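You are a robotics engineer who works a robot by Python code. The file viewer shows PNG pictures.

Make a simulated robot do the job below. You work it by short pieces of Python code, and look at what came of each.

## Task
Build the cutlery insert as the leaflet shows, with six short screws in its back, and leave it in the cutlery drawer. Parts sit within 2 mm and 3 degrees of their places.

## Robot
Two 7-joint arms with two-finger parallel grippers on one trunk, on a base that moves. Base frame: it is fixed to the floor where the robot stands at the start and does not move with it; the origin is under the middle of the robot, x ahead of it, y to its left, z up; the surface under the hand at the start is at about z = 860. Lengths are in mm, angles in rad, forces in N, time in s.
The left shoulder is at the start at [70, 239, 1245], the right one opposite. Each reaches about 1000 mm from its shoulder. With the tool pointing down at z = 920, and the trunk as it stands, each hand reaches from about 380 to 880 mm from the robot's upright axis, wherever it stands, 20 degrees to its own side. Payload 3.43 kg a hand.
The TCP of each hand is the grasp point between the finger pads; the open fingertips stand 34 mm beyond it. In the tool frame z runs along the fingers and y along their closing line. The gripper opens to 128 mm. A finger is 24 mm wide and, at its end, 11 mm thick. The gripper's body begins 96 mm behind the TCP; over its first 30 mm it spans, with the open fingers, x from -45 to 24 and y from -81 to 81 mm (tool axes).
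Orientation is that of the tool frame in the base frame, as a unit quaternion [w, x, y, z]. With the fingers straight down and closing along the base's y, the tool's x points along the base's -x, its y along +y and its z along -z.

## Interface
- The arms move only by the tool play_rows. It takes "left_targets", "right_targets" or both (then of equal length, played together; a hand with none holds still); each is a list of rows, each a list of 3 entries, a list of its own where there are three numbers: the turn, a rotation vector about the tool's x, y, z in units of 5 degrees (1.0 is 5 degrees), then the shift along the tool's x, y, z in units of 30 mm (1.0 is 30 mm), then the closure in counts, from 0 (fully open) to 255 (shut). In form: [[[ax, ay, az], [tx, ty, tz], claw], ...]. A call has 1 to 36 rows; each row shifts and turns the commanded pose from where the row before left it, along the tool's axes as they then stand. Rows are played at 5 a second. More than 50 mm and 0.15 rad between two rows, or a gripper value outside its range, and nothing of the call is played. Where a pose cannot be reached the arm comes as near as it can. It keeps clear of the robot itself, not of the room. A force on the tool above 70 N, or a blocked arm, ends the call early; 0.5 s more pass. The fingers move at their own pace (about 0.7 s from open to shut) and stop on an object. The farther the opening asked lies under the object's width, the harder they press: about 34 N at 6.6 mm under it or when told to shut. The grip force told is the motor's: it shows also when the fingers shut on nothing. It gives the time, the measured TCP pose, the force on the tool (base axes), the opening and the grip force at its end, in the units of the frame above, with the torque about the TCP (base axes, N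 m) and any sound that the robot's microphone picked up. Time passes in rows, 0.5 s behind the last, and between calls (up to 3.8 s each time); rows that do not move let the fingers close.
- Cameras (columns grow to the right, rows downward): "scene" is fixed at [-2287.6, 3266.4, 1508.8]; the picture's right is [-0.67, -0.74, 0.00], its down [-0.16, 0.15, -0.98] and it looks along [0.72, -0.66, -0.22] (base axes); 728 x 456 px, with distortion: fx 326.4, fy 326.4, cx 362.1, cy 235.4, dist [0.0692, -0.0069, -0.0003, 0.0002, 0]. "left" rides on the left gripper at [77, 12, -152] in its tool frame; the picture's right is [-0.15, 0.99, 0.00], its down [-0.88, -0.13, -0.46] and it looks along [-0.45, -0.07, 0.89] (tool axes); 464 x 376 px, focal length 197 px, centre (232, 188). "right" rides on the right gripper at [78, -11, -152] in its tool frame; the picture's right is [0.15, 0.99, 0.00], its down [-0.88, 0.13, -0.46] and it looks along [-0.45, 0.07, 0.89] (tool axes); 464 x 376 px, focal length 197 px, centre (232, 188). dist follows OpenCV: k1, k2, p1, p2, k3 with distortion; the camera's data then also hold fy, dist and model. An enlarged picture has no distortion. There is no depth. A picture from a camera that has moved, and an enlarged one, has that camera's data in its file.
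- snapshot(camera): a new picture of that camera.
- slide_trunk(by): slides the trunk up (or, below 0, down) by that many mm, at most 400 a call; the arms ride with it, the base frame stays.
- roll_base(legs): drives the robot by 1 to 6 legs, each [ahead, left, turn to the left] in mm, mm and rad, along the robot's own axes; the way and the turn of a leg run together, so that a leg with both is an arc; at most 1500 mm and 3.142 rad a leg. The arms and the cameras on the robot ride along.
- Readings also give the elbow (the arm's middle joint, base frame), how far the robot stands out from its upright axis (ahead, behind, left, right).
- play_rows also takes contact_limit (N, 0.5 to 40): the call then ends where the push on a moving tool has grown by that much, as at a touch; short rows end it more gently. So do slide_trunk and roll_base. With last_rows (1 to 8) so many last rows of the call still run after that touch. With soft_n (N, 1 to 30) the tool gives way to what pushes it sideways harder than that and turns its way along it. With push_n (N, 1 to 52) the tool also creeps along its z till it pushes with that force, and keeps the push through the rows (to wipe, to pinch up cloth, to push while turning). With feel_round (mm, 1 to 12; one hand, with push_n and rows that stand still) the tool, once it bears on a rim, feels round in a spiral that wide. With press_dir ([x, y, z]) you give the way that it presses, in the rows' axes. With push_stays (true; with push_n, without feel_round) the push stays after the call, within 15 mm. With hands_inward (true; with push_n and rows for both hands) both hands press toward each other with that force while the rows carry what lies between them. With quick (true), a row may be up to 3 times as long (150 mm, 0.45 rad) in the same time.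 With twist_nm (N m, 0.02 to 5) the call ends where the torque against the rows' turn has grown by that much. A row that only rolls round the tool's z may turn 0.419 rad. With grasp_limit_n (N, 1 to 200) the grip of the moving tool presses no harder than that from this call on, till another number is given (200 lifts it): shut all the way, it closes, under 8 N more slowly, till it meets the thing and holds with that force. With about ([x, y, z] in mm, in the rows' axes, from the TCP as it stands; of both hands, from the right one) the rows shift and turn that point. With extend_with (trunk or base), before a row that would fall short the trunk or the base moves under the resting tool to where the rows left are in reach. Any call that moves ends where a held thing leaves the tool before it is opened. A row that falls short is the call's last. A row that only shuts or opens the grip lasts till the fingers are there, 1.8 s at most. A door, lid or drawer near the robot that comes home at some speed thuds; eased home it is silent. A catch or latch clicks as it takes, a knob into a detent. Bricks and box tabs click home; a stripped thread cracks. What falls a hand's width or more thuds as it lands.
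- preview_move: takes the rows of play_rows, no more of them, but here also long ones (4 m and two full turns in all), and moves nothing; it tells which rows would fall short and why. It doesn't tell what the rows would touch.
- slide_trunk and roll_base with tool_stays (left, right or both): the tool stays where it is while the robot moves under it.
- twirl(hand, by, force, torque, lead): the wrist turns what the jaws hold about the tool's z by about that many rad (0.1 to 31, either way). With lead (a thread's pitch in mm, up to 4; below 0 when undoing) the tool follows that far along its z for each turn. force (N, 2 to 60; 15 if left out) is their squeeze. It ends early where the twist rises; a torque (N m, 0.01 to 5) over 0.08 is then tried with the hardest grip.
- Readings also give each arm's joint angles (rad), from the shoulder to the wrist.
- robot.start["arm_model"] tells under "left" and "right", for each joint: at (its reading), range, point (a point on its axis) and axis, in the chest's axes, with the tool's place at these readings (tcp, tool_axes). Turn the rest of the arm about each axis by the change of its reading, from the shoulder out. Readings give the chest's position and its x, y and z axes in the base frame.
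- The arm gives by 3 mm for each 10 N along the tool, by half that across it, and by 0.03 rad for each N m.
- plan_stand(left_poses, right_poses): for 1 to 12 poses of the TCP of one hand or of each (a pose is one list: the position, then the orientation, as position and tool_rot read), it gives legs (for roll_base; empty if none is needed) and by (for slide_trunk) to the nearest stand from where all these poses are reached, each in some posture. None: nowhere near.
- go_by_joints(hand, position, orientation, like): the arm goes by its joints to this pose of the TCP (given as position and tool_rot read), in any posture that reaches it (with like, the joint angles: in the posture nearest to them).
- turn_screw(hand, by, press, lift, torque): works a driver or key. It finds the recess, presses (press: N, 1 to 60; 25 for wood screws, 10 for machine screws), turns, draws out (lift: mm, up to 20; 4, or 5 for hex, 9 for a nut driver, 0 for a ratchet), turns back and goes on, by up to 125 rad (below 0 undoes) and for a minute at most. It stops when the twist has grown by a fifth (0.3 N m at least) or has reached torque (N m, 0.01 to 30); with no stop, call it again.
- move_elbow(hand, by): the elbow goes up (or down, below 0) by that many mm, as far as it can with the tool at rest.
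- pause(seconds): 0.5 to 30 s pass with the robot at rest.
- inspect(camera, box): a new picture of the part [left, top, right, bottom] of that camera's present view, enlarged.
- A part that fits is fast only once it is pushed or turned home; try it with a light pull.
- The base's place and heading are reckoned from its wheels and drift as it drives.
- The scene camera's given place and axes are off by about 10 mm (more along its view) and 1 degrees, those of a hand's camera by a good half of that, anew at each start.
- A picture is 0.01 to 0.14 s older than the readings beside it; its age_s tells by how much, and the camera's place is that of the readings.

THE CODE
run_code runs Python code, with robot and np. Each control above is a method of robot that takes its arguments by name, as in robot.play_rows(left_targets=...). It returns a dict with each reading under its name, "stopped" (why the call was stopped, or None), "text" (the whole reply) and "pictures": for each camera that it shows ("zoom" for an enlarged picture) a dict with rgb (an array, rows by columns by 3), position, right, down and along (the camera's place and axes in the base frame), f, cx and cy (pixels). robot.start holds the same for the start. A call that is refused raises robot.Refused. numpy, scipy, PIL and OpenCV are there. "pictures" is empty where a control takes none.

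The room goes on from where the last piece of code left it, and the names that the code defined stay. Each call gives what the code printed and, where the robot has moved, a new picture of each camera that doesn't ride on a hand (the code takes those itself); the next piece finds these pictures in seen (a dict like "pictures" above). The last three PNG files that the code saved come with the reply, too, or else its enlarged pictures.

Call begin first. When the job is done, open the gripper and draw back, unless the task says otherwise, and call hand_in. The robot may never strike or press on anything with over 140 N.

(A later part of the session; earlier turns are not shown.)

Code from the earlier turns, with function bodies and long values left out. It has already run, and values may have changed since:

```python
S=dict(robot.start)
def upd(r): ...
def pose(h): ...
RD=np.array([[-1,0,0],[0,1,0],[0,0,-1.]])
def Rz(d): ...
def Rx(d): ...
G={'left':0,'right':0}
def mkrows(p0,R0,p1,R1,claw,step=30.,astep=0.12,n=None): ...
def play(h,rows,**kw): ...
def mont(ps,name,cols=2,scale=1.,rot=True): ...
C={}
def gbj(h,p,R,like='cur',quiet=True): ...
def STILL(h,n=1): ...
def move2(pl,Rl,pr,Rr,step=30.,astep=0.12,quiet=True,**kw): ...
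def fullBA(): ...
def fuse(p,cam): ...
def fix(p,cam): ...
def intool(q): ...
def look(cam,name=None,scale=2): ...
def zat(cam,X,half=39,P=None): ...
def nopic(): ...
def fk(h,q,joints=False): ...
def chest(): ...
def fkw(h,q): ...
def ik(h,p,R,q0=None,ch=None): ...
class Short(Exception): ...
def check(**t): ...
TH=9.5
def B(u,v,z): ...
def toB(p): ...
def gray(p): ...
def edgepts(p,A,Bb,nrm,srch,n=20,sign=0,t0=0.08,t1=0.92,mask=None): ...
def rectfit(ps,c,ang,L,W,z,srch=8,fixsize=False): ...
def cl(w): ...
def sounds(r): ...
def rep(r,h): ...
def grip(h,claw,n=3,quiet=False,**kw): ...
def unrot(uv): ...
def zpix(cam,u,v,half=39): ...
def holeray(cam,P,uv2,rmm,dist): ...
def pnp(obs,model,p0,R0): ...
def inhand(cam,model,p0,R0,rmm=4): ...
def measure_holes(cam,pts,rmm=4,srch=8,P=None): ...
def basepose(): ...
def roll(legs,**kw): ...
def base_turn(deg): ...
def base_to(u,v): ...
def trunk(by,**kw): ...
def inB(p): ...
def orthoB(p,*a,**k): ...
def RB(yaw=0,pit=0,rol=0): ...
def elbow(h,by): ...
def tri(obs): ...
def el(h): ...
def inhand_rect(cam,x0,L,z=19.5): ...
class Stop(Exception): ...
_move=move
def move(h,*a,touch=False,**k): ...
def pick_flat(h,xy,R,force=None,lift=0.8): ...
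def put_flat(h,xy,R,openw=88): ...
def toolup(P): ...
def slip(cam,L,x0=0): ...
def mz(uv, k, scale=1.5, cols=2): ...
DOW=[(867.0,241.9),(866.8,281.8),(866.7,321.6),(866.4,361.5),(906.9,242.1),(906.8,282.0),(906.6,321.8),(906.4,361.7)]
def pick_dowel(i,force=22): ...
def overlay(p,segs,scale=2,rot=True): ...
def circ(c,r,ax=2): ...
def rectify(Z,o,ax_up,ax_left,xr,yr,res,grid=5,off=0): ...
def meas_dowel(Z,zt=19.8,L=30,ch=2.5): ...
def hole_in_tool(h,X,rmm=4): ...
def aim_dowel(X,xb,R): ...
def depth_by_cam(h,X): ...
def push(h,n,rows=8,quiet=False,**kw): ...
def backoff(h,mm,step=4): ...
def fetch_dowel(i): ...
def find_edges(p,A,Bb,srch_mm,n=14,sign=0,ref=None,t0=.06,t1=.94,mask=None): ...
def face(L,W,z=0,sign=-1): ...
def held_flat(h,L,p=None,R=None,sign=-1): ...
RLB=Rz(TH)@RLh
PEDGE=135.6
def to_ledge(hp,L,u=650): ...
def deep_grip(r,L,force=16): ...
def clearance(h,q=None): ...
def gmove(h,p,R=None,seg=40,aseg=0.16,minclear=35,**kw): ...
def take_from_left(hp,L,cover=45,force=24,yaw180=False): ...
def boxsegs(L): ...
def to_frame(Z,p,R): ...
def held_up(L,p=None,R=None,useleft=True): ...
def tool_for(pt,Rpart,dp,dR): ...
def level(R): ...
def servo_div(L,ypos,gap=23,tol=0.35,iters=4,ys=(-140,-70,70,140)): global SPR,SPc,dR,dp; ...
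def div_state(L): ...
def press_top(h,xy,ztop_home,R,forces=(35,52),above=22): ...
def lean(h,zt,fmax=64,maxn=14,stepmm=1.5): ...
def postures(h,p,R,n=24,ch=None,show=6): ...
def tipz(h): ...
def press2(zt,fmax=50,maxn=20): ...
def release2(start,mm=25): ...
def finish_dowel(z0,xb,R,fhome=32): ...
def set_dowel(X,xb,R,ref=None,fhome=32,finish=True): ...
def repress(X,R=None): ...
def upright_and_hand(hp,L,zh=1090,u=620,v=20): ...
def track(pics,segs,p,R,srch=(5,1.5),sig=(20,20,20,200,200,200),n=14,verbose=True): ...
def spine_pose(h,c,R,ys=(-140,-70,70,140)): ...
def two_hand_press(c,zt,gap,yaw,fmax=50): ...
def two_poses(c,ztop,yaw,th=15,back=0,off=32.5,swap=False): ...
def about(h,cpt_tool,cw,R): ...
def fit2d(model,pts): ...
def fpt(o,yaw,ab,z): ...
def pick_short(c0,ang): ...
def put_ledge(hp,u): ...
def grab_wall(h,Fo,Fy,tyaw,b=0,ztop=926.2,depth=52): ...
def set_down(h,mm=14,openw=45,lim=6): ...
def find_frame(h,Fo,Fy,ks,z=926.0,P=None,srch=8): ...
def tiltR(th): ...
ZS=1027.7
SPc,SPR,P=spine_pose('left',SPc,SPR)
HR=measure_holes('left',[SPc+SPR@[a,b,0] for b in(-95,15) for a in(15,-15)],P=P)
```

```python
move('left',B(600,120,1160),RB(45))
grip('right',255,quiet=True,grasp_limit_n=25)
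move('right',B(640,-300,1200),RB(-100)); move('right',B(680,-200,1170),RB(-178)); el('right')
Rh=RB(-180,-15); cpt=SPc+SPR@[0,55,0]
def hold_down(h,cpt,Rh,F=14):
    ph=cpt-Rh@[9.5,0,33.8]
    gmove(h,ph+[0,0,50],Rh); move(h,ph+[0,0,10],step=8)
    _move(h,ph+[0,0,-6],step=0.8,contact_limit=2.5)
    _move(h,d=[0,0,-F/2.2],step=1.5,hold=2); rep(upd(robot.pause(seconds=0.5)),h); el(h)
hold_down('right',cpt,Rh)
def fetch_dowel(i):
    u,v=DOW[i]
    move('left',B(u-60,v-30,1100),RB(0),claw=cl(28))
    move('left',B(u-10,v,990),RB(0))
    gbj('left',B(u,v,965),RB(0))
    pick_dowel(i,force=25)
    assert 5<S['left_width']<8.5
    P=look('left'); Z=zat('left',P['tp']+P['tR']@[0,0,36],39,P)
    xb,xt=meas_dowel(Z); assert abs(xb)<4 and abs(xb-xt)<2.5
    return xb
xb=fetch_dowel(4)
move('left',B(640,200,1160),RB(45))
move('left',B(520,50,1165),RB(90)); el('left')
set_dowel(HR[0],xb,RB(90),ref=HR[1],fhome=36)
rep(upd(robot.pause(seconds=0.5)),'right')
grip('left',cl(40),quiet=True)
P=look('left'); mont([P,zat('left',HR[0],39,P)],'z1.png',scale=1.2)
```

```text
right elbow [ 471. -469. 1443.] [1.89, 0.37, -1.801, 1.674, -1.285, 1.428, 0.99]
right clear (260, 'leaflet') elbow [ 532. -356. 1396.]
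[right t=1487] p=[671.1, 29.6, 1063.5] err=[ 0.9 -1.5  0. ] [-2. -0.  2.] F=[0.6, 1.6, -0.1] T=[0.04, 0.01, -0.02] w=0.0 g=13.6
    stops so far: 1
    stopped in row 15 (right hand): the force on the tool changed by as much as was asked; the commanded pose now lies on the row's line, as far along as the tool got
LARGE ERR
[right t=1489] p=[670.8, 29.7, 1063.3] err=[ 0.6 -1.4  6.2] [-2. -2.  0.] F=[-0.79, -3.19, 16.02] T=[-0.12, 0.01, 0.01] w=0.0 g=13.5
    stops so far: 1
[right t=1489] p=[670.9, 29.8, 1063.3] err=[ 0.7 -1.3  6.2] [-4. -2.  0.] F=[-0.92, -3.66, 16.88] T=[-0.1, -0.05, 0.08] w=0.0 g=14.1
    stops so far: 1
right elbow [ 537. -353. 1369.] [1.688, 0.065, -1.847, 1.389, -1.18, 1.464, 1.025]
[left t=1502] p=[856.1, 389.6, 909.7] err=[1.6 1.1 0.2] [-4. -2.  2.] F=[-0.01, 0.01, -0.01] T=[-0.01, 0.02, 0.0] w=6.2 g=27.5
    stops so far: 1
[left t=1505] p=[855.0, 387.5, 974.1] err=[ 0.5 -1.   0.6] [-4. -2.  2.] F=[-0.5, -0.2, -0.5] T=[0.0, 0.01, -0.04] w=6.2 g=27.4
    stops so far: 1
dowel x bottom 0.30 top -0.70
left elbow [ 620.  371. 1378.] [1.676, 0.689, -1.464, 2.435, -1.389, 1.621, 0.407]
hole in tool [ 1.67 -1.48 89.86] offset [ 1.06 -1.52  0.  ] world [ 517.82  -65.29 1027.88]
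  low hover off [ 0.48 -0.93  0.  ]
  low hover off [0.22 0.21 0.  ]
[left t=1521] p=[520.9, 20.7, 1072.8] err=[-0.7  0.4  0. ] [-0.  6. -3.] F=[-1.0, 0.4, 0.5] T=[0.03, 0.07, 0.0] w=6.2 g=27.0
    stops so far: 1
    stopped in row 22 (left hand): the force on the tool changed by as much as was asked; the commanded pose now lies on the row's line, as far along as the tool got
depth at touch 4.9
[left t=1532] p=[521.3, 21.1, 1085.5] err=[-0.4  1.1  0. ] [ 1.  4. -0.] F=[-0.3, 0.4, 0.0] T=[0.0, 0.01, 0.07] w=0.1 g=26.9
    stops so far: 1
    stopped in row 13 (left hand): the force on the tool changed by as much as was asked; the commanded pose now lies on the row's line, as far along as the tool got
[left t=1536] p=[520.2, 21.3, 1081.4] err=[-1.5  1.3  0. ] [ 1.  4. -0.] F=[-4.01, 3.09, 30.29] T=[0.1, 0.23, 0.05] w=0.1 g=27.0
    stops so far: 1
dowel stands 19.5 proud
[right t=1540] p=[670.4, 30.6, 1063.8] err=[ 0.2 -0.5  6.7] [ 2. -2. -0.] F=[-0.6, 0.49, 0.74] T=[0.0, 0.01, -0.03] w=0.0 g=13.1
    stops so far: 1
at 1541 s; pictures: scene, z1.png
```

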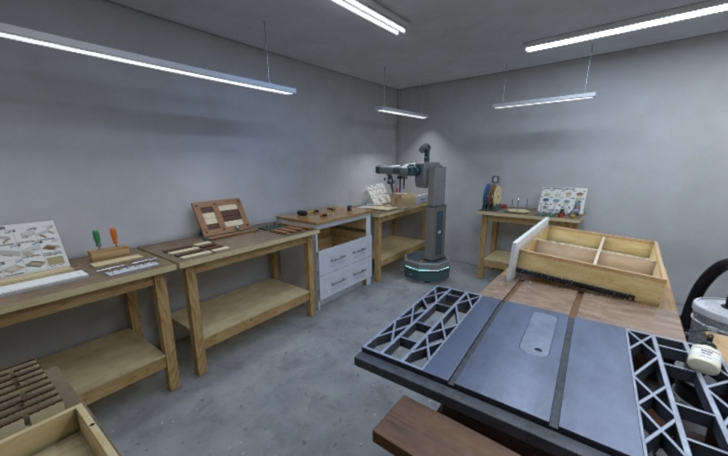

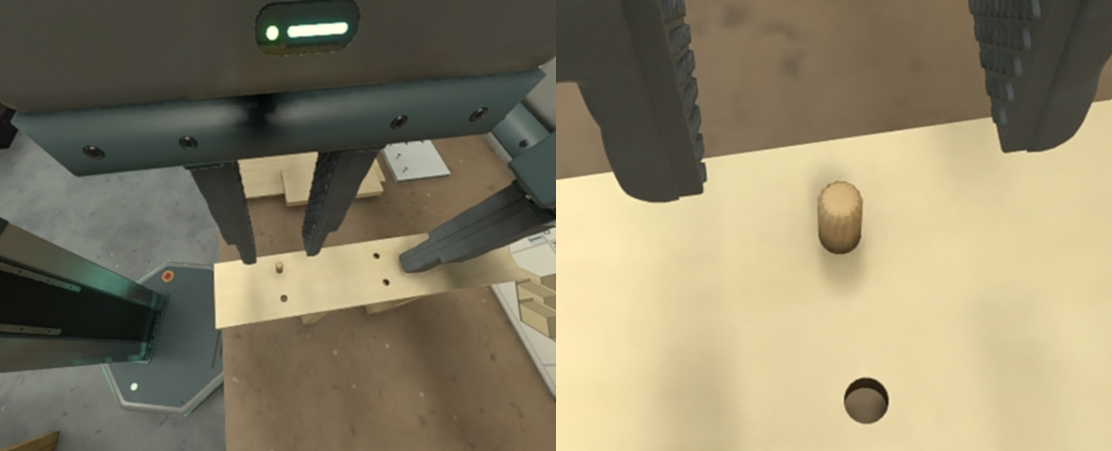

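```python
def preload(h,F=14):
    C[h]=(pose(h)[0],C[h][1])
    r=upd(robot.pause(seconds=0.5)); f0=r[h+'_force'][2]
    if f0<F-3:
        play(h,mkrows(*C[h],C[h][0]-[0,0,(F-f0)/2.4],C[h][1],G[h],1.5)+STILL(h,2)); C[h]=(C[h][0]-[0,0,(F-f0)/2.4],C[h][1])
    print('hold',S[h+'_force'])
HOOK=[None]
def finish_dowel(z0,xb,R,fhome=32):
    grip('left',cl(24),n=3,quiet=True)
    backoff('left',32,step=8)
    g=C['left'][0]+R@[xb,0,0]
    move('left',[g[0],g[1],z0+72],R)
    grip('left',255,n=4,quiet=True)
    if HOOK[0]: HOOK[0]()
    move('left',[g[0],g[1],z0+64],step=3,contact_limit=3)
    _move('left',[g[0],g[1],z0+48],step=0.7,contact_limit=2.5)
    push('left',fhome,rows=20); top=S['left_position'][2]-34-z0; print('other hand',S['right_force'])
    backoff('left',45,step=5)
    print('dowel stands %.1f proud'%top); return top
HOOK[0]=lambda: preload('right')
HR[1]=measure_holes('left',[HR[1]])[0]
move('left',B(520,50,1165),RB(90)); move('left',B(640,200,1160),RB(45))
xb=fetch_dowel(5)
move('left',B(640,200,1160),RB(45))
move('left',B(520,50,1165),RB(90))
preload('right',10)
set_dowel(HR[1],xb,RB(90),fhome=38)
grip('left',cl(40),quiet=True)
P=look('left'); mont([P,zat('left',HR[0]+B(0,-10,0),39,P)],'z1.png',scale=1.2)
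```

```text
[left t=1557] p=[847.7, 427.9, 911.0] err=[-0.1  0.1  1.5] [ 0.  0. -2.] F=[0.05, -1.33, -0.14] T=[-0.05, -0.03, 0.07] w=6.4 g=27.8
    stops so far: 1
[left t=1561] p=[848.7, 426.9, 972.2] err=[ 0.9 -0.9 -1.3] [ 2.  0. -2.] F=[0.2, 0.1, 0.0] T=[-0.01, 0.01, 0.02] w=6.4 g=28.3
    stops so far: 1
dowel x bottom -1.10 top -0.85
hold [-0.2, -0.4, 9.2]
hole in tool [ 0.27 -0.4  87.65] offset [ 0.33 -0.82  0.  ] world [ 518.27  -95.23 1027.87]
[left t=1578] p=[528.1, -10.3, 1071.8] err=[ 1.4 -0.1  0. ] [-2.  4. -3.] F=[-1.0, 0.1, 0.3] T=[-0.09, 0.03, 0.0] w=6.4 g=27.5
    stops so far: 1
    stopped in row 20 (left hand): the force on the tool changed by as much as was asked; the commanded pose now lies on the row's line, as far along as the tool got
depth at touch 5.9
hold [-0.7, -0.4, 13.0]
[left t=1590] p=[527.5, -9.2, 1084.9] err=[ 1. -0.  0.] [2. 6. 1.] F=[-0.2, 0.2, 0.3] T=[0.02, 0.0, 0.01] w=0.2 g=26.5
    stops so far: 1
    stopped in row 10 (left hand): the force on the tool changed by as much as was asked; the commanded pose now lies on the row's line, as far along as the tool got
[left t=1594] p=[524.7, -11.1, 1079.5] err=[-1.8 -1.9  0. ] [-1. -4. -0.] F=[-3.64, 2.52, 32.94] T=[0.06, 0.14, 0.04] w=0.2 g=26.5
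    stops so far: 1
other hand [-1.1, 0.1, 4.1]
dowel stands 17.6 proud
at 1599 s; pictures: scene, z1.png
```

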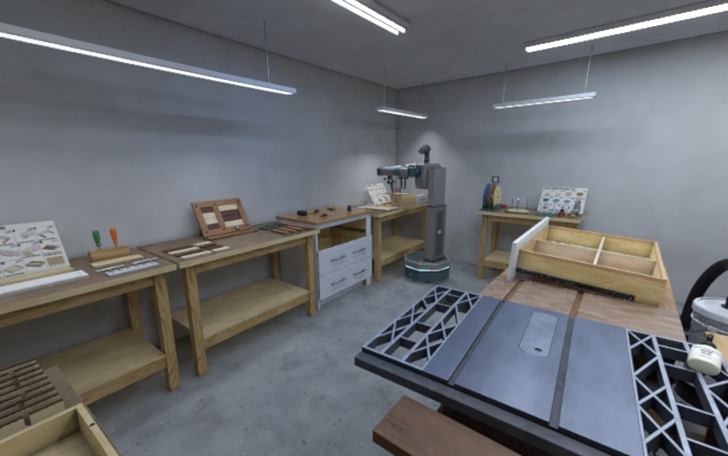

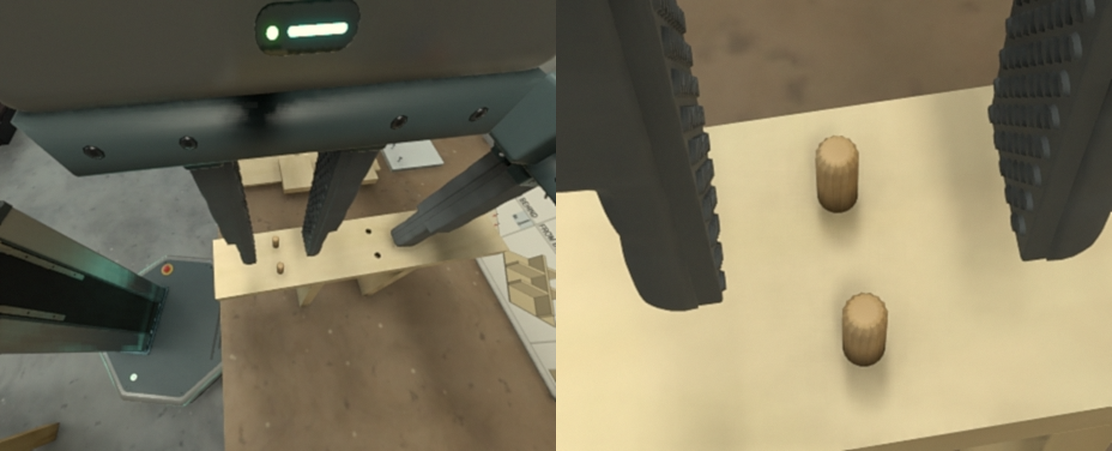

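```python
move('left',d=[0,0,60])
C['right']=(pose('right')[0],C['right'][1]); play('right',mkrows(*C['right'],C['right'][0]+[0,0,30],C['right'][1],255,5)); gbj('right',pose('right')[0]+[0,0,30],Rh)
move('right',B(680,-200,1200),RB(-178)); move('right',B(620,-300,1230),RB(-90)); move('right',B(580,-330,1250),RB(0))
move('left',B(560,110,1150),RB(90),claw=cl(88))
def from_ledge(u,L=82.5):
    move('left',B(u,PEDGE-15,1020),RB(90),claw=cl(88))
    gbj('left',B(u,PEDGE-15,960),RB(90))
    move('left',B(u,PEDGE-15,945),step=10,hold=2)
    P=look('left'); r=rectfit(P,B(u+1,PEDGE+9,0)[:2],TH+90,L,66,897.3,fixsize=True); print('on ledge',toB([r[0],r[1],0]).round(1),r[2]-TH)
    return deep_grip(r,L,force=14)
hp=from_ledge(590)
def upright_and_hand(hp,L,zh=1110,u=620,v=70):
    u0=toB(C['left'][0])[0]
    move('left',B(u0,120,970),RB(90),step=10)
    gmove('left',B(u,v+40,1010),Rz(TH)@Rx(-30)@Rz(90)@RD,astep=0.05,step=10)
    hp=held_flat('left',L,*hp,sign=0)
    gmove('left',B(u,v+20,(1010+zh)/2+10),Rz(TH)@Rx(-60)@Rz(90)@RD,astep=0.05,step=10)
    hp=held_flat('left',L,*hp,sign=0)
    gmove('left',B(u,v,zh),RLB,astep=0.05,step=10); el('left')
    grip('right',cl(50),quiet=True)
    move('right',B(u-20,v-220,zh+130),RB(0))
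    move('right',B(u,v-11,zh+110),RB(0),hold=2); el('right')
    hp=held_flat('left',L,*hp,sign=0); hp=held_flat('left',L,*hp,sign=0)
    return hp
hp=upright_and_hand(hp,82.5)
P=look('right'); P2=look('left'); mont([P,P2],'z1.png',scale=1.3)
```

```text
rect [559.03 238.95  99.65  82.47  65.98] n [20, 20, 20, 20] mad 0.18
on ledge [590.8 143.4   0. ] 90.1469153971622
[left t=1624] p=[563.5, 214.7, 898.4] err=[ 0.6 -1.3  0.4] [-0.  6. -1.] F=[-0.17, 0.15, 0.07] T=[0.0, 0.04, 0.02] w=65.9 g=13.9
    stops so far: 1
 track shift [ 3.85  0.41 -3.82] turn deg [-3.76 -9.22 -2.88] inl [5, 14, 5, 22] of 69 mad 0.06
  held at [-19.45   0.41  -2.82] [-3.76 -9.22 -2.88]
left clear (282, 'cabinet') elbow [ 483.  541. 1237.]
 track shift [ 0.5  -1.5   0.76] turn deg [-5.36  3.01  1.16] inl [13, 4, 6, 22] of 72 mad 0.14
  held at [-19.16  -1.06  -1.9 ] [-9.11 -6.03 -2.25]
left clear (272, 'cabinet') elbow [ 431.  576. 1239.]
 track shift [-0.82 -0.12  3.74] turn deg [6.26 0.44 0.46] inl [14, 12, 10, 21] of 73 mad 0.21
  held at [-20.36  -0.55   1.7 ] [-2.88 -5.66 -1.5 ]
left clear (202, 'cabinet') elbow [ 403.  564. 1159.]
left elbow [ 403.  564. 1159.] [0.408, 1.183, -0.773, 2.065, -0.311, 0.616, -1.772]
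right elbow [ 534. -271. 1426.] [1.822, -0.113, -1.489, 1.515, -1.326, 1.63, -1.724]
 track shift [ 1.8   2.17 -5.18] turn deg [2.6  3.04 1.24] inl [10, 14, 16, 20] of 73 mad 0.08
  held at [-18.     1.31  -3.38] [-0.3  -2.63 -0.2 ]
 track shift [ 0.66  0.53 -1.49] turn deg [0.46 0.96 0.29] inl [10, 13, 2, 18] of 70 mad 0.11
  held at [-17.26   1.82  -4.84] [ 0.16 -1.67  0.09]
at 1647 s; pictures: scene, z1.png
```

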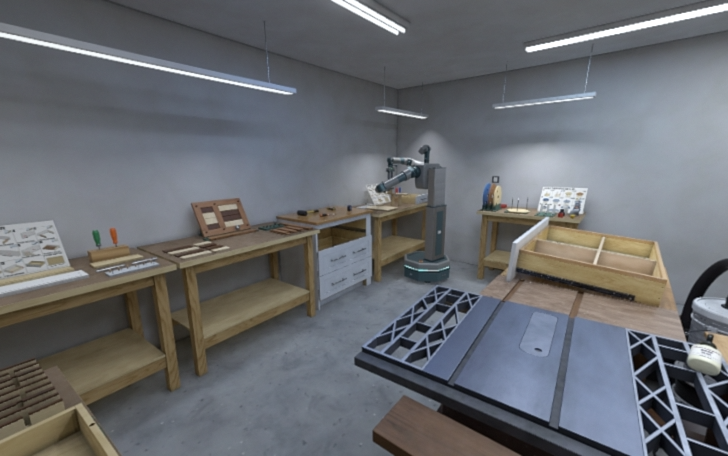

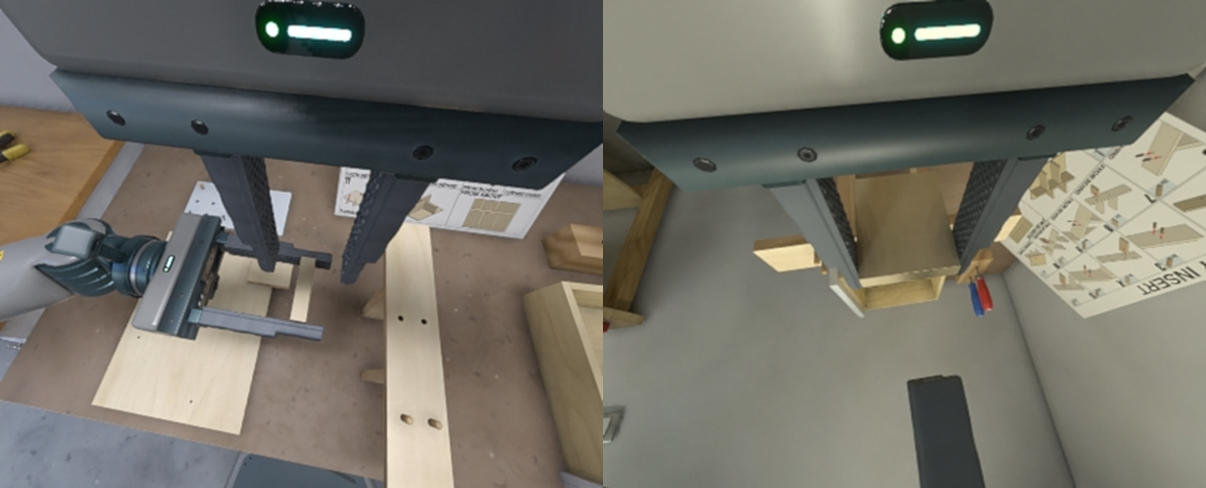

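```python
def short_pose(x0=-23.5,z0=1.5):
    Pl=look('left'); Pr=look('right')
    # object frame = left tool axes; origin at the middle of the near face
    p=Pl['tp']+Pl['tR']@[x0,-0.35,z0]; R=Pl['tR']; a=41.25
    top=[([a,-33,0],[a,33,0],-1,[0,0,-1]),([a,-33,15],[a,33,15],-1,[0,0,1]),([a,33,0],[a,33,15],-1,[0,1,0]),([a,-33,0],[a,-33,15],-1,[0,-1,0])]
    Zr=zat('right',p+R@[a,0,7.5],39,Pr)
    p1,R1=track([Zr],top,p,R,srch=(7,1.5),sig=(1.5,3,8,10,3,3))
    Zl=zat('left',p1,70,Pl)
    print('  in left',(R.T@(p1-Pl['tp'])).round(2))
    ov=[overlay(Z_,[[p1+R1@np.array(s[0],float),p1+R1@np.array(s[1],float)] for s in top+face(82.5,66)]).resize((696,564)) for Z_ in(Zr,Zl)]
    mont(ov,'z1.png')
    return R.T@(p1-Pl['tp']),R.T@R1
hp=short_pose()
```

```text
track shift [-1.48  0.46  0.3 ] turn deg [-0.12 -0.   -0.02] inl [14, 8, 14, 14] of 54 mad 0.04
  in left [-24.98   0.11   1.8 ]
at 1647 s; pictures: z1.png
```

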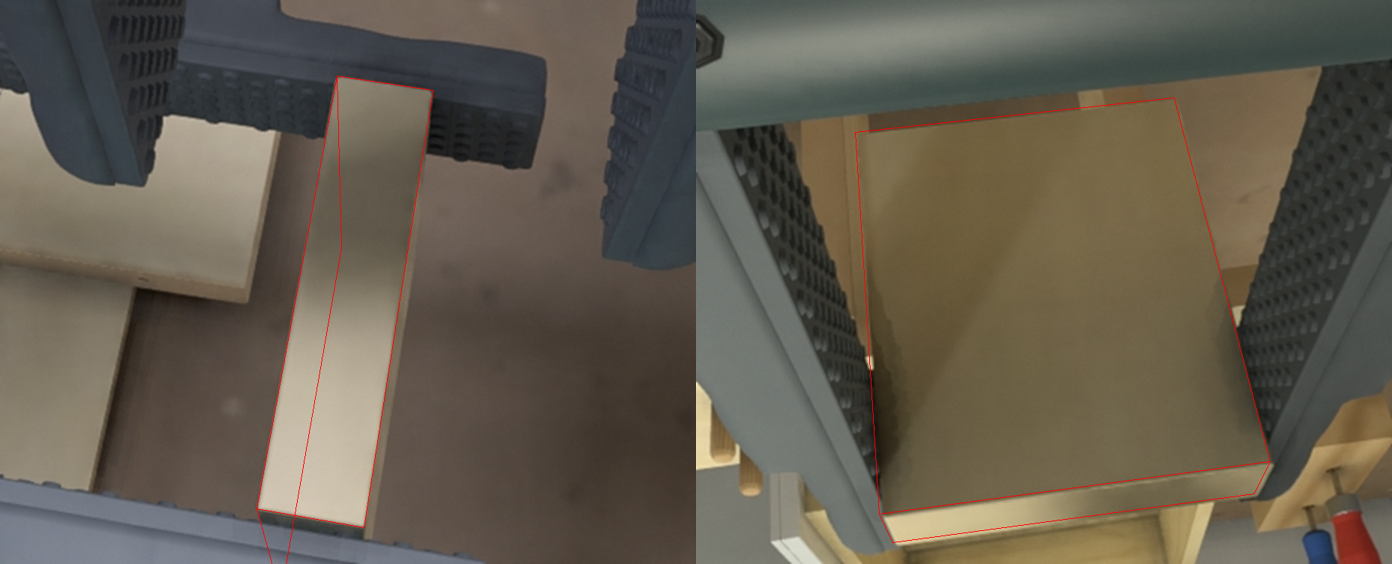

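```python
hp=(hp[0]+[0,0,0.8],hp[1])
take_from_left(hp,82.5,cover=42,force=22)
dp,dR,Zr,ov=held_up_s=held_up(82.5,np.array([0,0,82.5-8.]),np.eye(3))
mont([look('left'),ov.resize((464,376))],'z1.png',scale=1.4)
```

```text
receiver [ 618.8   60.5 1117. ] [ 0.25 -0.11  0.28]
[right t=1655] p=[600.3, 162.0, 1115.8] err=[-0.1  0.2 -1.2] [2. 6. 1.] F=[-0.73, 3.41, 0.02] T=[-0.03, -0.04, 0.03] w=14.7 g=18.1
    stops so far: 1
[left t=1655] p=[598.5, 171.0, 1108.3] err=[-1.4 -0.4 -1.7] [-4. -2. -6.] F=[0.5, -3.26, -0.57] T=[0.04, 0.04, -0.01] w=65.9 g=13.4
    stops so far: 1
 track shift [-1.21 -0.21 -1.95] turn deg [-0.05 -0.31  0.01] inl [25, 21, 13] of 66 mad 0.13
  by left [-1.21 -0.21 72.55] [-0.05 -0.31  0.01]
 track shift [ 0.66 -0.42  0.02] turn deg [-0.03  0.05 -0.01] inl [14, 14, 14, 14, 14, 14] of 84 mad 0.05
  by right [-0.54 -0.63 72.57] [-0.09 -0.27 -0.  ]
at 1658 s; pictures: scene, z1.png
```

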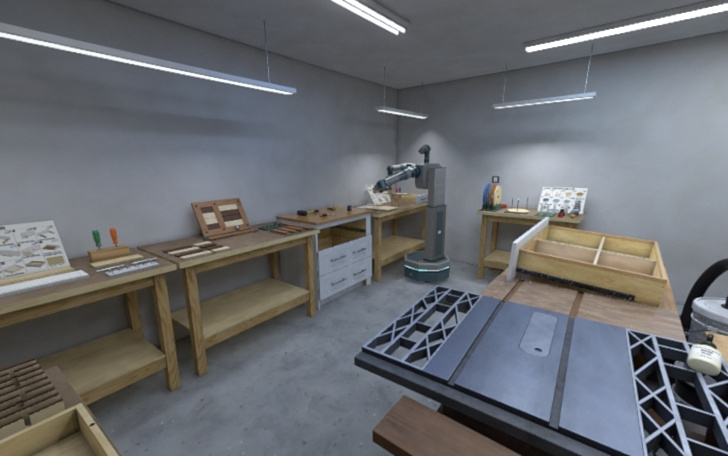

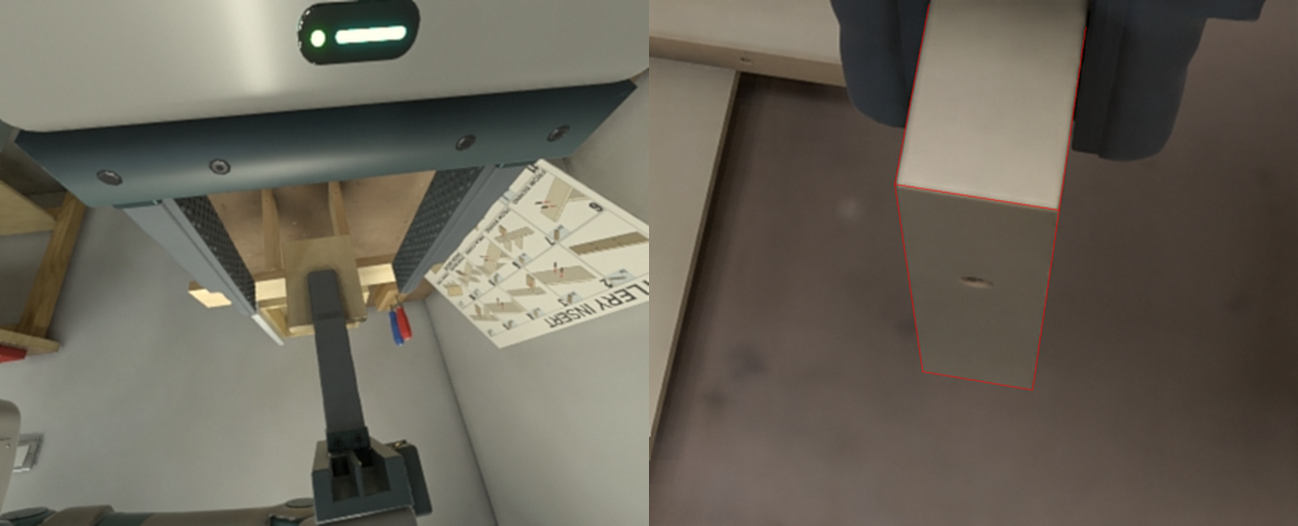

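```python
move('right',d=[0,0,50],step=10)
move('right',B(540,-40,1170),RB(-90),step=15,astep=0.07)
pt,Rt=tool_for(SPc+SPR@[0,-95,-50],level(SPR),dp,dR)
move('right',pt,Rt,step=10); el('right')
gmove('left',B(650,200,1170),Rz(TH)@Rx(-45)@Rz(90)@RD)
gmove('left',B(680,180,1180),RB(100)); move('left',B(690,120,1180),RB(178),claw=255,grasp_limit_n=25); el('left')
SPc,SPR,P=spine_pose('right',SPc,level(SPR)); print(toB(SPc))
hold_down('left',SPc+SPR@[0,55,0],RB(180,-15),F=13)
ok=servo_div(82.5,-95,iters=6,gap=24,ys=(-140,-50,130)); print(ok)
P=look('right'); mont([P,zat('right',SPc+SPR@[10,-95,-20],39,P)],'z1.png',scale=1.2)
```

```text
right elbow [ 500. -416. 1436.] [1.852, 0.236, -1.667, 2.117, -1.351, 1.401, 0.052]
left clear (308, 'cabinet') elbow [ 404.  594. 1279.]
left clear (362, 'cabinet') elbow [ 564.  475. 1299.]
left elbow [ 590.  435. 1348.] [1.642, 0.86, -1.393, 1.99, -1.431, 1.763, 1.34]
 track shift [-1.15  1.37 -0.49] turn deg [-0.01 -0.03 -1.27] inl [55, 41, 38, 40] of 176 mad 0.03
[ 612.97324077  -81.05465338 1028.18997506]
left clear (258, 'leaflet') elbow [ 652.  250. 1308.]
[left t=1691] p=[671.7, 32.5, 1062.9] err=[0.1 1.1 0. ] [ 4. -2. -1.] F=[-0.1, 0.2, -0.4] T=[0.03, 0.0, 0.01] w=0.0 g=25.5
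    stops so far: 1
    stopped in row 15 (left hand): the force on the tool changed by as much as was asked; the commanded pose now lies on the row's line, as far along as the tool got
LARGE ERR
[left t=1693] p=[671.5, 32.5, 1062.8] err=[-0.1  1.1  5.8] [ 6. -4.  1.] F=[-0.69, 3.11, 13.76] T=[0.08, 0.0, -0.01] w=0.0 g=25.1
    stops so far: 1
[left t=1693] p=[671.6, 32.4, 1062.8] err=[0.  1.  5.8] [ 6. -4.  1.] F=[-0.72, 3.15, 14.11] T=[0.12, -0.01, 0.01] w=0.0 g=25.5
    stops so far: 1
left elbow [ 650.  249. 1281.] [1.447, 0.398, -1.48, 1.625, -1.429, 1.651, 1.464]
 track shift [ 0.1  -0.07 -0.17] turn deg [ 0.01 -0.01  0.02] inl [36, 17, 14, 40] of 112 mad 0.02
  servo: off [  2.05  -1.59 -25.02] deg [ 0.09 -0.15  1.08] in hand [-0.57 -0.6  72.58]
 track shift [-0.24  0.43 -0.17] turn deg [ 0.01 -0.01  0.12] inl [32, 17, 13, 40] of 107 mad 0.02
  servo: off [-0.92 -0.48  0.08] deg [-0.12  0.13  0.01] in hand [-0.55 -0.63 72.58]
 track shift [-0.16 -0.29 -0.57] turn deg [-0.   -0.02 -0.03] inl [32, 18, 12, 40] of 107 mad 0.03
  servo: off [ 0.44 -0.62 -0.36] deg [-0.15  0.1   0.03] in hand [-0.56 -0.65 72.58]
 track shift [ 0.44  0.24 -0.09] turn deg [ 0.01 -0.01  0.02] inl [32, 18, 11, 40] of 105 mad 0.02
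  servo: off [-0.16  0.36  0.48] deg [-0.14  0.11  0.04] in hand [-0.56 -0.65 72.58]
True
at 1698 s; pictures: scene, z1.png
```

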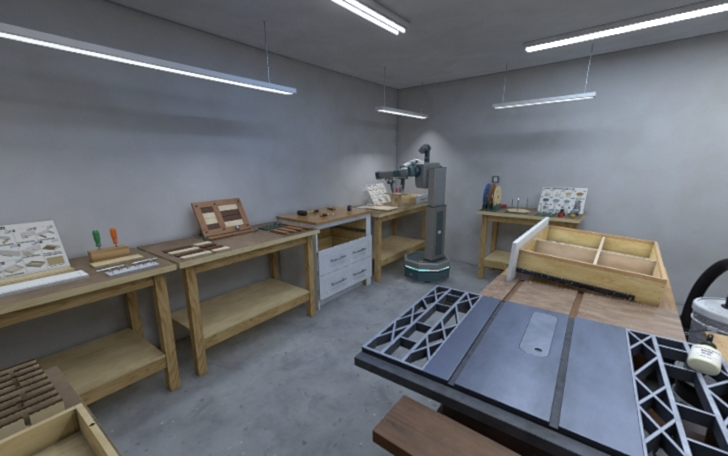

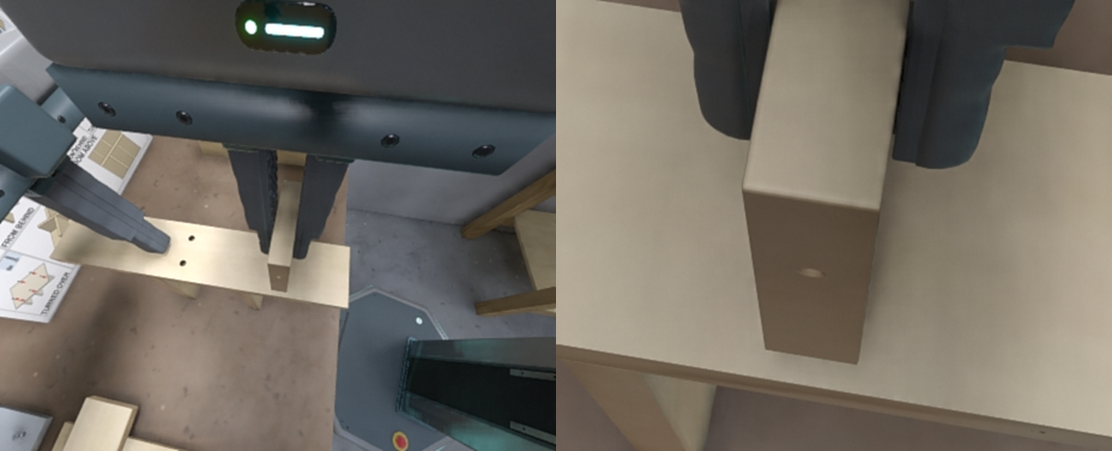

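```python
r=move('right',d=[0,0,-22],step=0.7,contact_limit=7,touch=True,quiet=False)
print('gap now',S['right_position'][2]-dp[2]-ZS)
push('right',16,rows=10); g=S['right_position'][2]-dp[2]-ZS; print('gap',g,S['left_force'])
assert g<16.8
push('right',23,rows=10,grasp_limit_n=200); print('gap',S['right_position'][2]-dp[2]-ZS,S['left_force'])
grip('right',cl(40),n=3,quiet=True)
backoff('right',75,step=10)
preload('left',24)
c=SPc+SPR@[0,-95,0]; zt=ZS+82.5
press_top('right',c,zt,level(SPR),forces=(35,50),above=24); print(S['left_force'])
gap=S['right_position'][2]-34-zt
P=look('left'); mont([P,zat('left',SPc+SPR@[0,-87,-5],39,P)],'z1.png',scale=1.2)
backoff('right',45)
```

```text
[right t=1702] p=[525.2, 3.3, 1118.0] err=[-0.  -1.1  0. ] [2. 6. 5.] F=[0.4, 0.8, -1.1] T=[0.04, 0.03, 0.04] w=14.7 g=18.0
    stops so far: 1
    stopped in row 16 (right hand): the force on the tool changed by as much as was asked; the commanded pose now lies on the row's line, as far along as the tool got
gap now 17.719416533345793
[right t=1704] p=[525.5, 3.8, 1113.8] err=[ 0.3 -0.6 -0. ] [2. 4. 5.] F=[-1.75, -0.25, 13.24] T=[-0.01, 0.01, 0.02] w=14.8 g=18.8
    stops so far: 1
gap 13.519416533345748 [-0.9, 0.7, 1.2]
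[right t=1706] p=[525.7, 2.6, 1110.6] err=[ 0.5 -1.8 -0. ] [3. 2. 5.] F=[-1.66, -0.7, 20.35] T=[-0.02, 0.01, 0.02] w=14.3 g=33.6
    stops so far: 1
gap 10.319416533345702 [1.1, 1.2, 1.8]
hold [-1.3, 1.3, 18.5]
[right t=1721] p=[524.2, 5.2, 1155.7] err=[-0.6  1.2  0. ] [ 1.  2. -2.] F=[-0.5, 0.0, 0.3] T=[0.03, 0.02, -0.02] w=0.0 g=4.0
    stops so far: 1
    stopped in row 16 (right hand): the force on the tool changed by as much as was asked; the commanded pose now lies on the row's line, as far along as the tool got
gap at touch 11.5
[right t=1724] p=[524.4, 5.2, 1155.7] err=[-0.4  1.2  0. ] [ 5. -7. -5.] F=[-1.92, -1.39, 29.53] T=[0.07, 0.09, 0.0] w=0.0 g=3.6
    stops so far: 1
gap 11.5
[right t=1728] p=[524.0, 3.8, 1151.0] err=[-0.8 -0.2  0. ] [ 5. -7. -5.] F=[-4.84, -2.92, 47.31] T=[-0.1, 0.18, -0.02] w=0.0 g=4.0
    stops so far: 1
gap 6.8
[0.4, -0.5, 1.4]
at 1733 s; pictures: scene, z1.png
```

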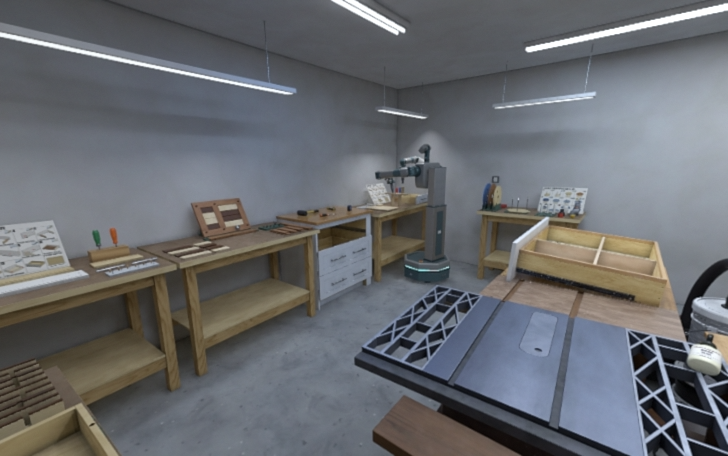

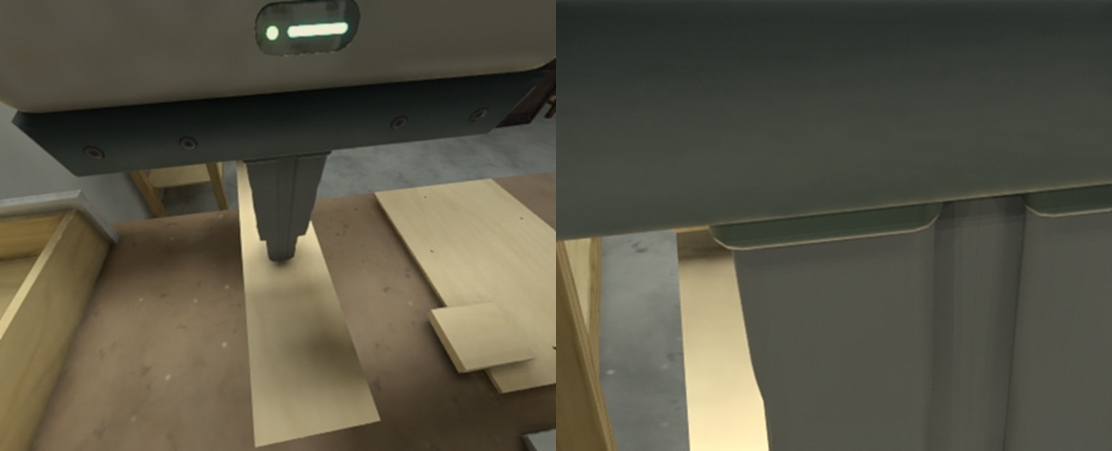

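```python
C['left']=(pose('left')[0],C['left'][1]); play('left',mkrows(*C['left'],C['left'][0]+[0,0,40],C['left'][1],255,5)); gbj('left',pose('left')[0]+[0,0,30],RB(180,-15))
yawS=np.degrees(np.arctan2(SPR[1,1],SPR[0,1]))
pn,Rn,pf,Rf=two_poses(c,zt+gap-1,yawS+90,back=15)
print('right, camera out'); postures('right',pn,Rn,n=14,show=3)
print('left, camera out'); postures('left',pf,Rf,n=14,show=3)
nopic()
```

```text
right, camera out
0.09 [ 2.06  0.45 -1.95  2.2  -1.23  0.95  2.91] [ 431. -495. 1505.] (248, 'wallR')
0.06 [ 1.99  0.47 -1.87  2.2  -1.27  1.02  2.94] [ 437. -504. 1481.] (239, 'wallR')
0.05 [ 1.95  0.48 -1.83  2.2  -1.29  1.06  2.95] [ 439. -508. 1468.] (235, 'wallR')
left, camera out
0.12 [ 1.57  0.6  -1.35  2.4  -1.53  1.48 -2.67] [ 635.  335. 1337.] (380, 'leaflet')
0.12 [ 1.51  0.59 -1.28  2.4  -1.54  1.55 -2.66] [ 637.  330. 1316.] (370, 'leaflet')
0.12 [ 1.38  0.54 -1.12  2.4  -1.56  1.7  -2.66] [ 637.  315. 1269.] (337, 'bench')
at 1735 s; pictures: scene, n.png
```

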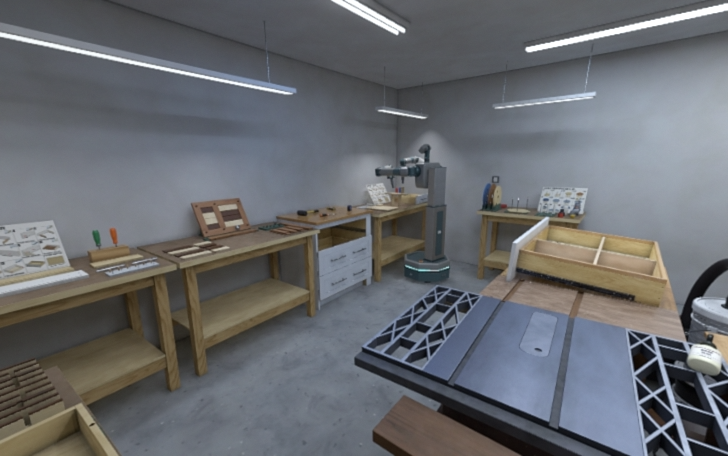

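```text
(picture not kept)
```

```python
def side_poses(c,ztop,yawS,back,th=19):
    pn,Rn,pf,Rf=two_poses(c,ztop,yawS+90,th=th,back=back)
    return pf,Rf@Rz(-8),pn,Rn@Rz(-22)
def side_press(c,zt,gap,fmax=51):
    pl,Rl,pr,Rr=side_poses(c,zt+gap-1,yawS,30)
    z=1230
    move('right',[c[0],c[1],z]); move('right',B(600,-230,z),RB(-160)); move('right',B(600,-220,z),RB(-240)); el('right')
    gmove('right',pr+B(0,-30,40),Rr); move('right',pr,Rr,step=8,hold=2,contact_limit=5); el('right')
    gmove('left',pl+B(0,40,50),Rl); move('left',pl,Rl,step=8,hold=2,contact_limit=5); el('left')
    return press2(zt,fmax)
move('left',B(690,120,1220),RB(178)); move('left',B(680,130,1220),RB(90)); move('left',B(680,130,1220),RB(0)); move('left',B(640,70,1220),RB(-60)); el('left')
st=side_press(c,zt,gap)
P=look('left');P2=look('right')
mont([zat('left',SPc+SPR@[33,-95,-5],25,P),zat('right',SPc+SPR@[-33,-95,-5],25,P2)],'z1.png',scale=1.2)
release2(st)
```

```text
left elbow [ 608.  398. 1380.] [1.696, 0.754, -1.351, 2.08, -1.337, 1.791, -2.604]
right elbow [ 415. -503. 1516.] [2.089, 0.483, -1.868, 1.92, -1.152, 1.386, 2.15]
right clear (191, 'wallR') elbow [ 392. -554. 1487.]
right elbow [ 423. -526. 1476.] [1.976, 0.539, -1.838, 2.218, -1.239, 1.009, 2.508]
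left clear (416, 'wallB') elbow [ 611.  400. 1360.]
left elbow [ 630.  356. 1326.] [1.522, 0.649, -1.251, 2.443, -1.529, 1.491, -2.529]
[left t=1771] p=[516.4, 45.7, 1149.1] err=[-0.4 -1.3  0.4] [-2.  0.  1.] F=[-0.5, -1.5, 0.7] T=[-0.01, -0.01, 0.0] w=0.0 g=25.4
    stops so far: 1
    stopped in row 12 (left hand): the force on the tool changed by as much as was asked; the commanded pose now lies on the row's line, as far along as the tool got
[right t=1775] p=[532.2, -37.7, 1149.5] err=[-0.7  1.4  0.5] [-4.  3.  3.] F=[0.4, -0.1, -0.3] T=[-0.01, 0.0, 0.0] w=0.0 g=3.8
    stops so far: 1
    stopped in row 10 (right hand): the force on the tool changed by as much as was asked; the commanded pose now lies on the row's line, as far along as the tool got
  L [-0.  3.  6.] R [-1. -2.  9.] sum 15 gap 7.0 7.2 
  L [-2.  8. 17.] R [-2. -6. 14.] sum 31 gap 6.8 7.1 
  L [-1. 12. 22.] R [ -4. -10.  21.] sum 43 gap 6.6 7.1 
  L [-4. 15. 28.] R [ -3. -14.  28.] sum 56 gap 6.0 5.6 
  L [-4. 19. 32.] R [ -4. -18.  33.] sum 65 gap 4.4 3.8 
  L [-5. 24. 37.] R [ -4. -22.  35.] sum 71 gap 2.5 2.6 
  L [-6. 23. 38.] R [ -4. -24.  40.] sum 78 gap 0.9 0.7 
  L [-7. 28. 43.] R [ -4. -26.  41.] sum 84 gap -1.4 -0.2 
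  L [-5. 29. 45.] R [ -6. -29.  46.] sum 92 gap -1.3 -0.8
at 1787 s; pictures: scene, z1.png
```

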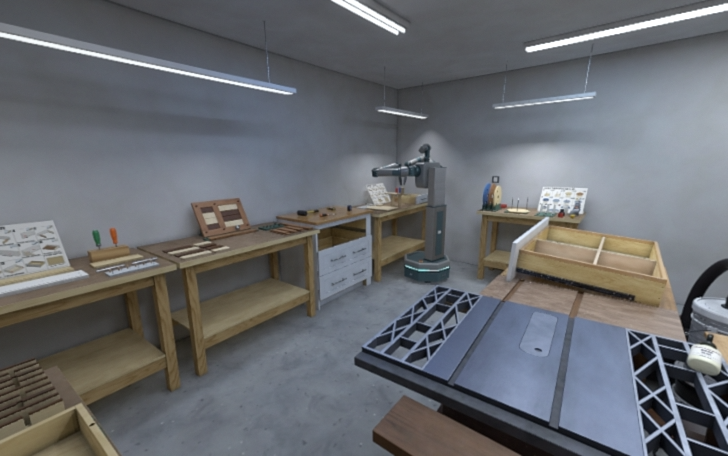

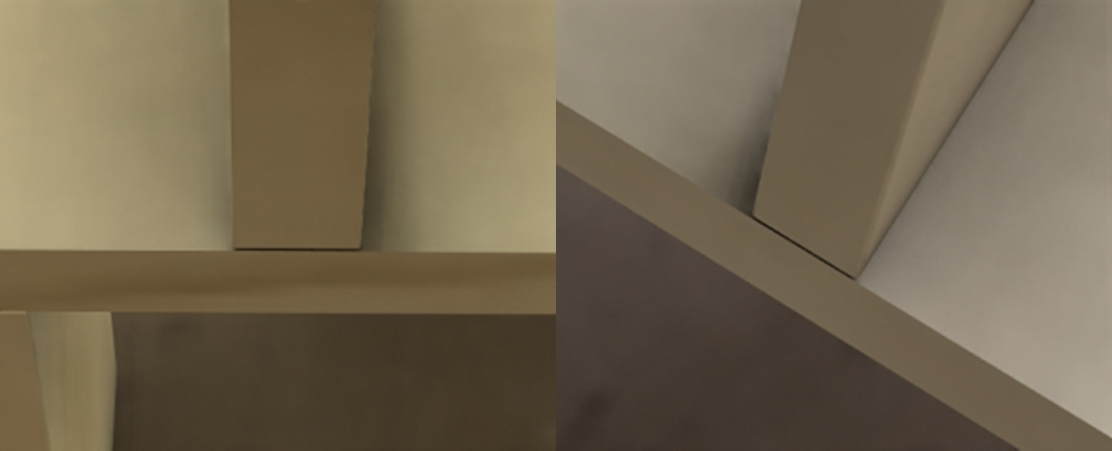

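```python
def jline(h,a,b):
    P=look(h); Z=zat(h,SPc+SPR@[a,b,0],20,P)
    return rectify(Z,SPc+SPR@[a,b,0],np.array([0,0,1.]),SPR[:,1]*np.sign(a),[-8,8],[-14,14],0.05,grid=4)
a=[jline('left',33,-95)]
move2(C['left'][0]-C['left'][1][:,2]*5,C['left'][1],C['right'][0]-C['right'][1][:,2]*5,C['right'][1])
st=press2(zt,58)
a.append(jline('left',33,-95))
release2(st)
a.append(jline('left',33,-95))
mont(a,'z1.png',cols=3,scale=0.8)
```

```text
Traceback (most recent call last):
  File "code106", line 7, in <module>
    st=press2(zt,58)
  File "code74", line 8, in press2
    assert r['stopped'] and 'as much as' in r['stopped']
           ^^^^^^^^^^^^^^^^^^^^^^^^^^^^^^^^^^^^^^^^^^^^^
AssertionError
at 1794 s; pictures: scene, 2265_zoom.png
```

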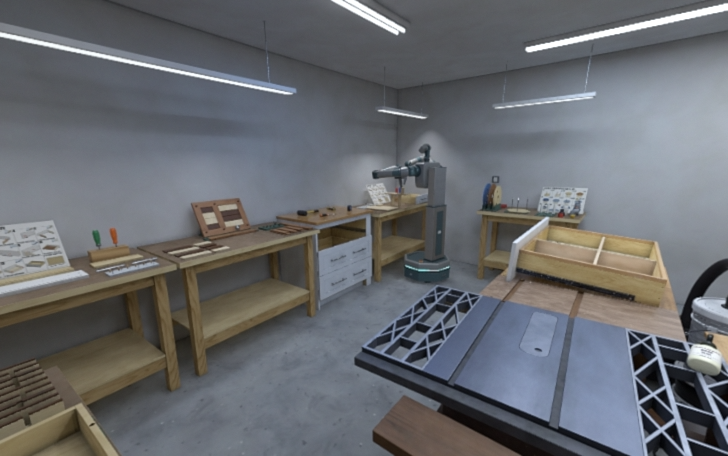

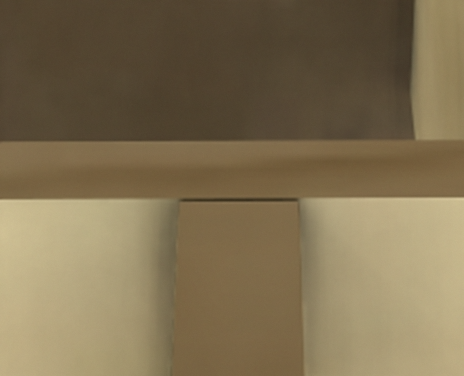

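```python
pl,Rl,pr,Rr=side_poses(c,zt-1,yawS,30)
move('left',d=-Rl[:,2]*20,step=8); move('left',pl,Rl,step=8); move('right',pr,Rr,step=8)
st=press2(zt,57)
a.append(jline('left',33,-95))
release2(st)
a.append(jline('left',33,-95))
mont(a,'z1.png',cols=3,scale=0.8)
```

```text
[left t=1802] p=[517.7, 45.6, 1141.3] err=[ 0.8 -1.1  0.4] [-3.  3. -1.] F=[-0.5, -0.2, -0.6] T=[0.0, 0.01, -0.03] w=0.0 g=25.3
    stops so far: 1
    stopped in row 14 (left hand): the force on the tool changed by as much as was asked; the commanded pose now lies on the row's line, as far along as the tool got
[right t=1806] p=[534.0, -39.3, 1142.3] err=[ 1.1 -0.1 -0.1] [-4.  3.  0.] F=[-0.2, -0.1, 0.2] T=[-0.03, 0.0, -0.02] w=0.0 g=4.1
    stops so far: 1
    stopped in row 14 (right hand): the force on the tool changed by as much as was asked; the commanded pose now lies on the row's line, as far along as the tool got
  L [-1.  2.  8.] R [-0. -4.  7.] sum 14 gap 0.6 0.1 
  L [-1.  9. 14.] R [-2. -8. 14.] sum 28 gap -1.1 -0.1 
  L [-3. 13. 22.] R [ -2. -12.  21.] sum 43 gap -0.1 -0.9 
  L [-3. 17. 31.] R [ -6. -17.  34.] sum 65 gap -0.2 -1.0 
  L [-5. 21. 41.] R [ -4. -21.  35.] sum 76 gap -0.1 -1.9 
  L [-6. 24. 43.] R [ -6. -25.  44.] sum 87 gap -0.2 -1.1 
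  L [-5. 26. 50.] R [ -8. -28.  51.] sum 102 gap -0.9 -1.6
at 1817 s; pictures: scene, z1.png
```

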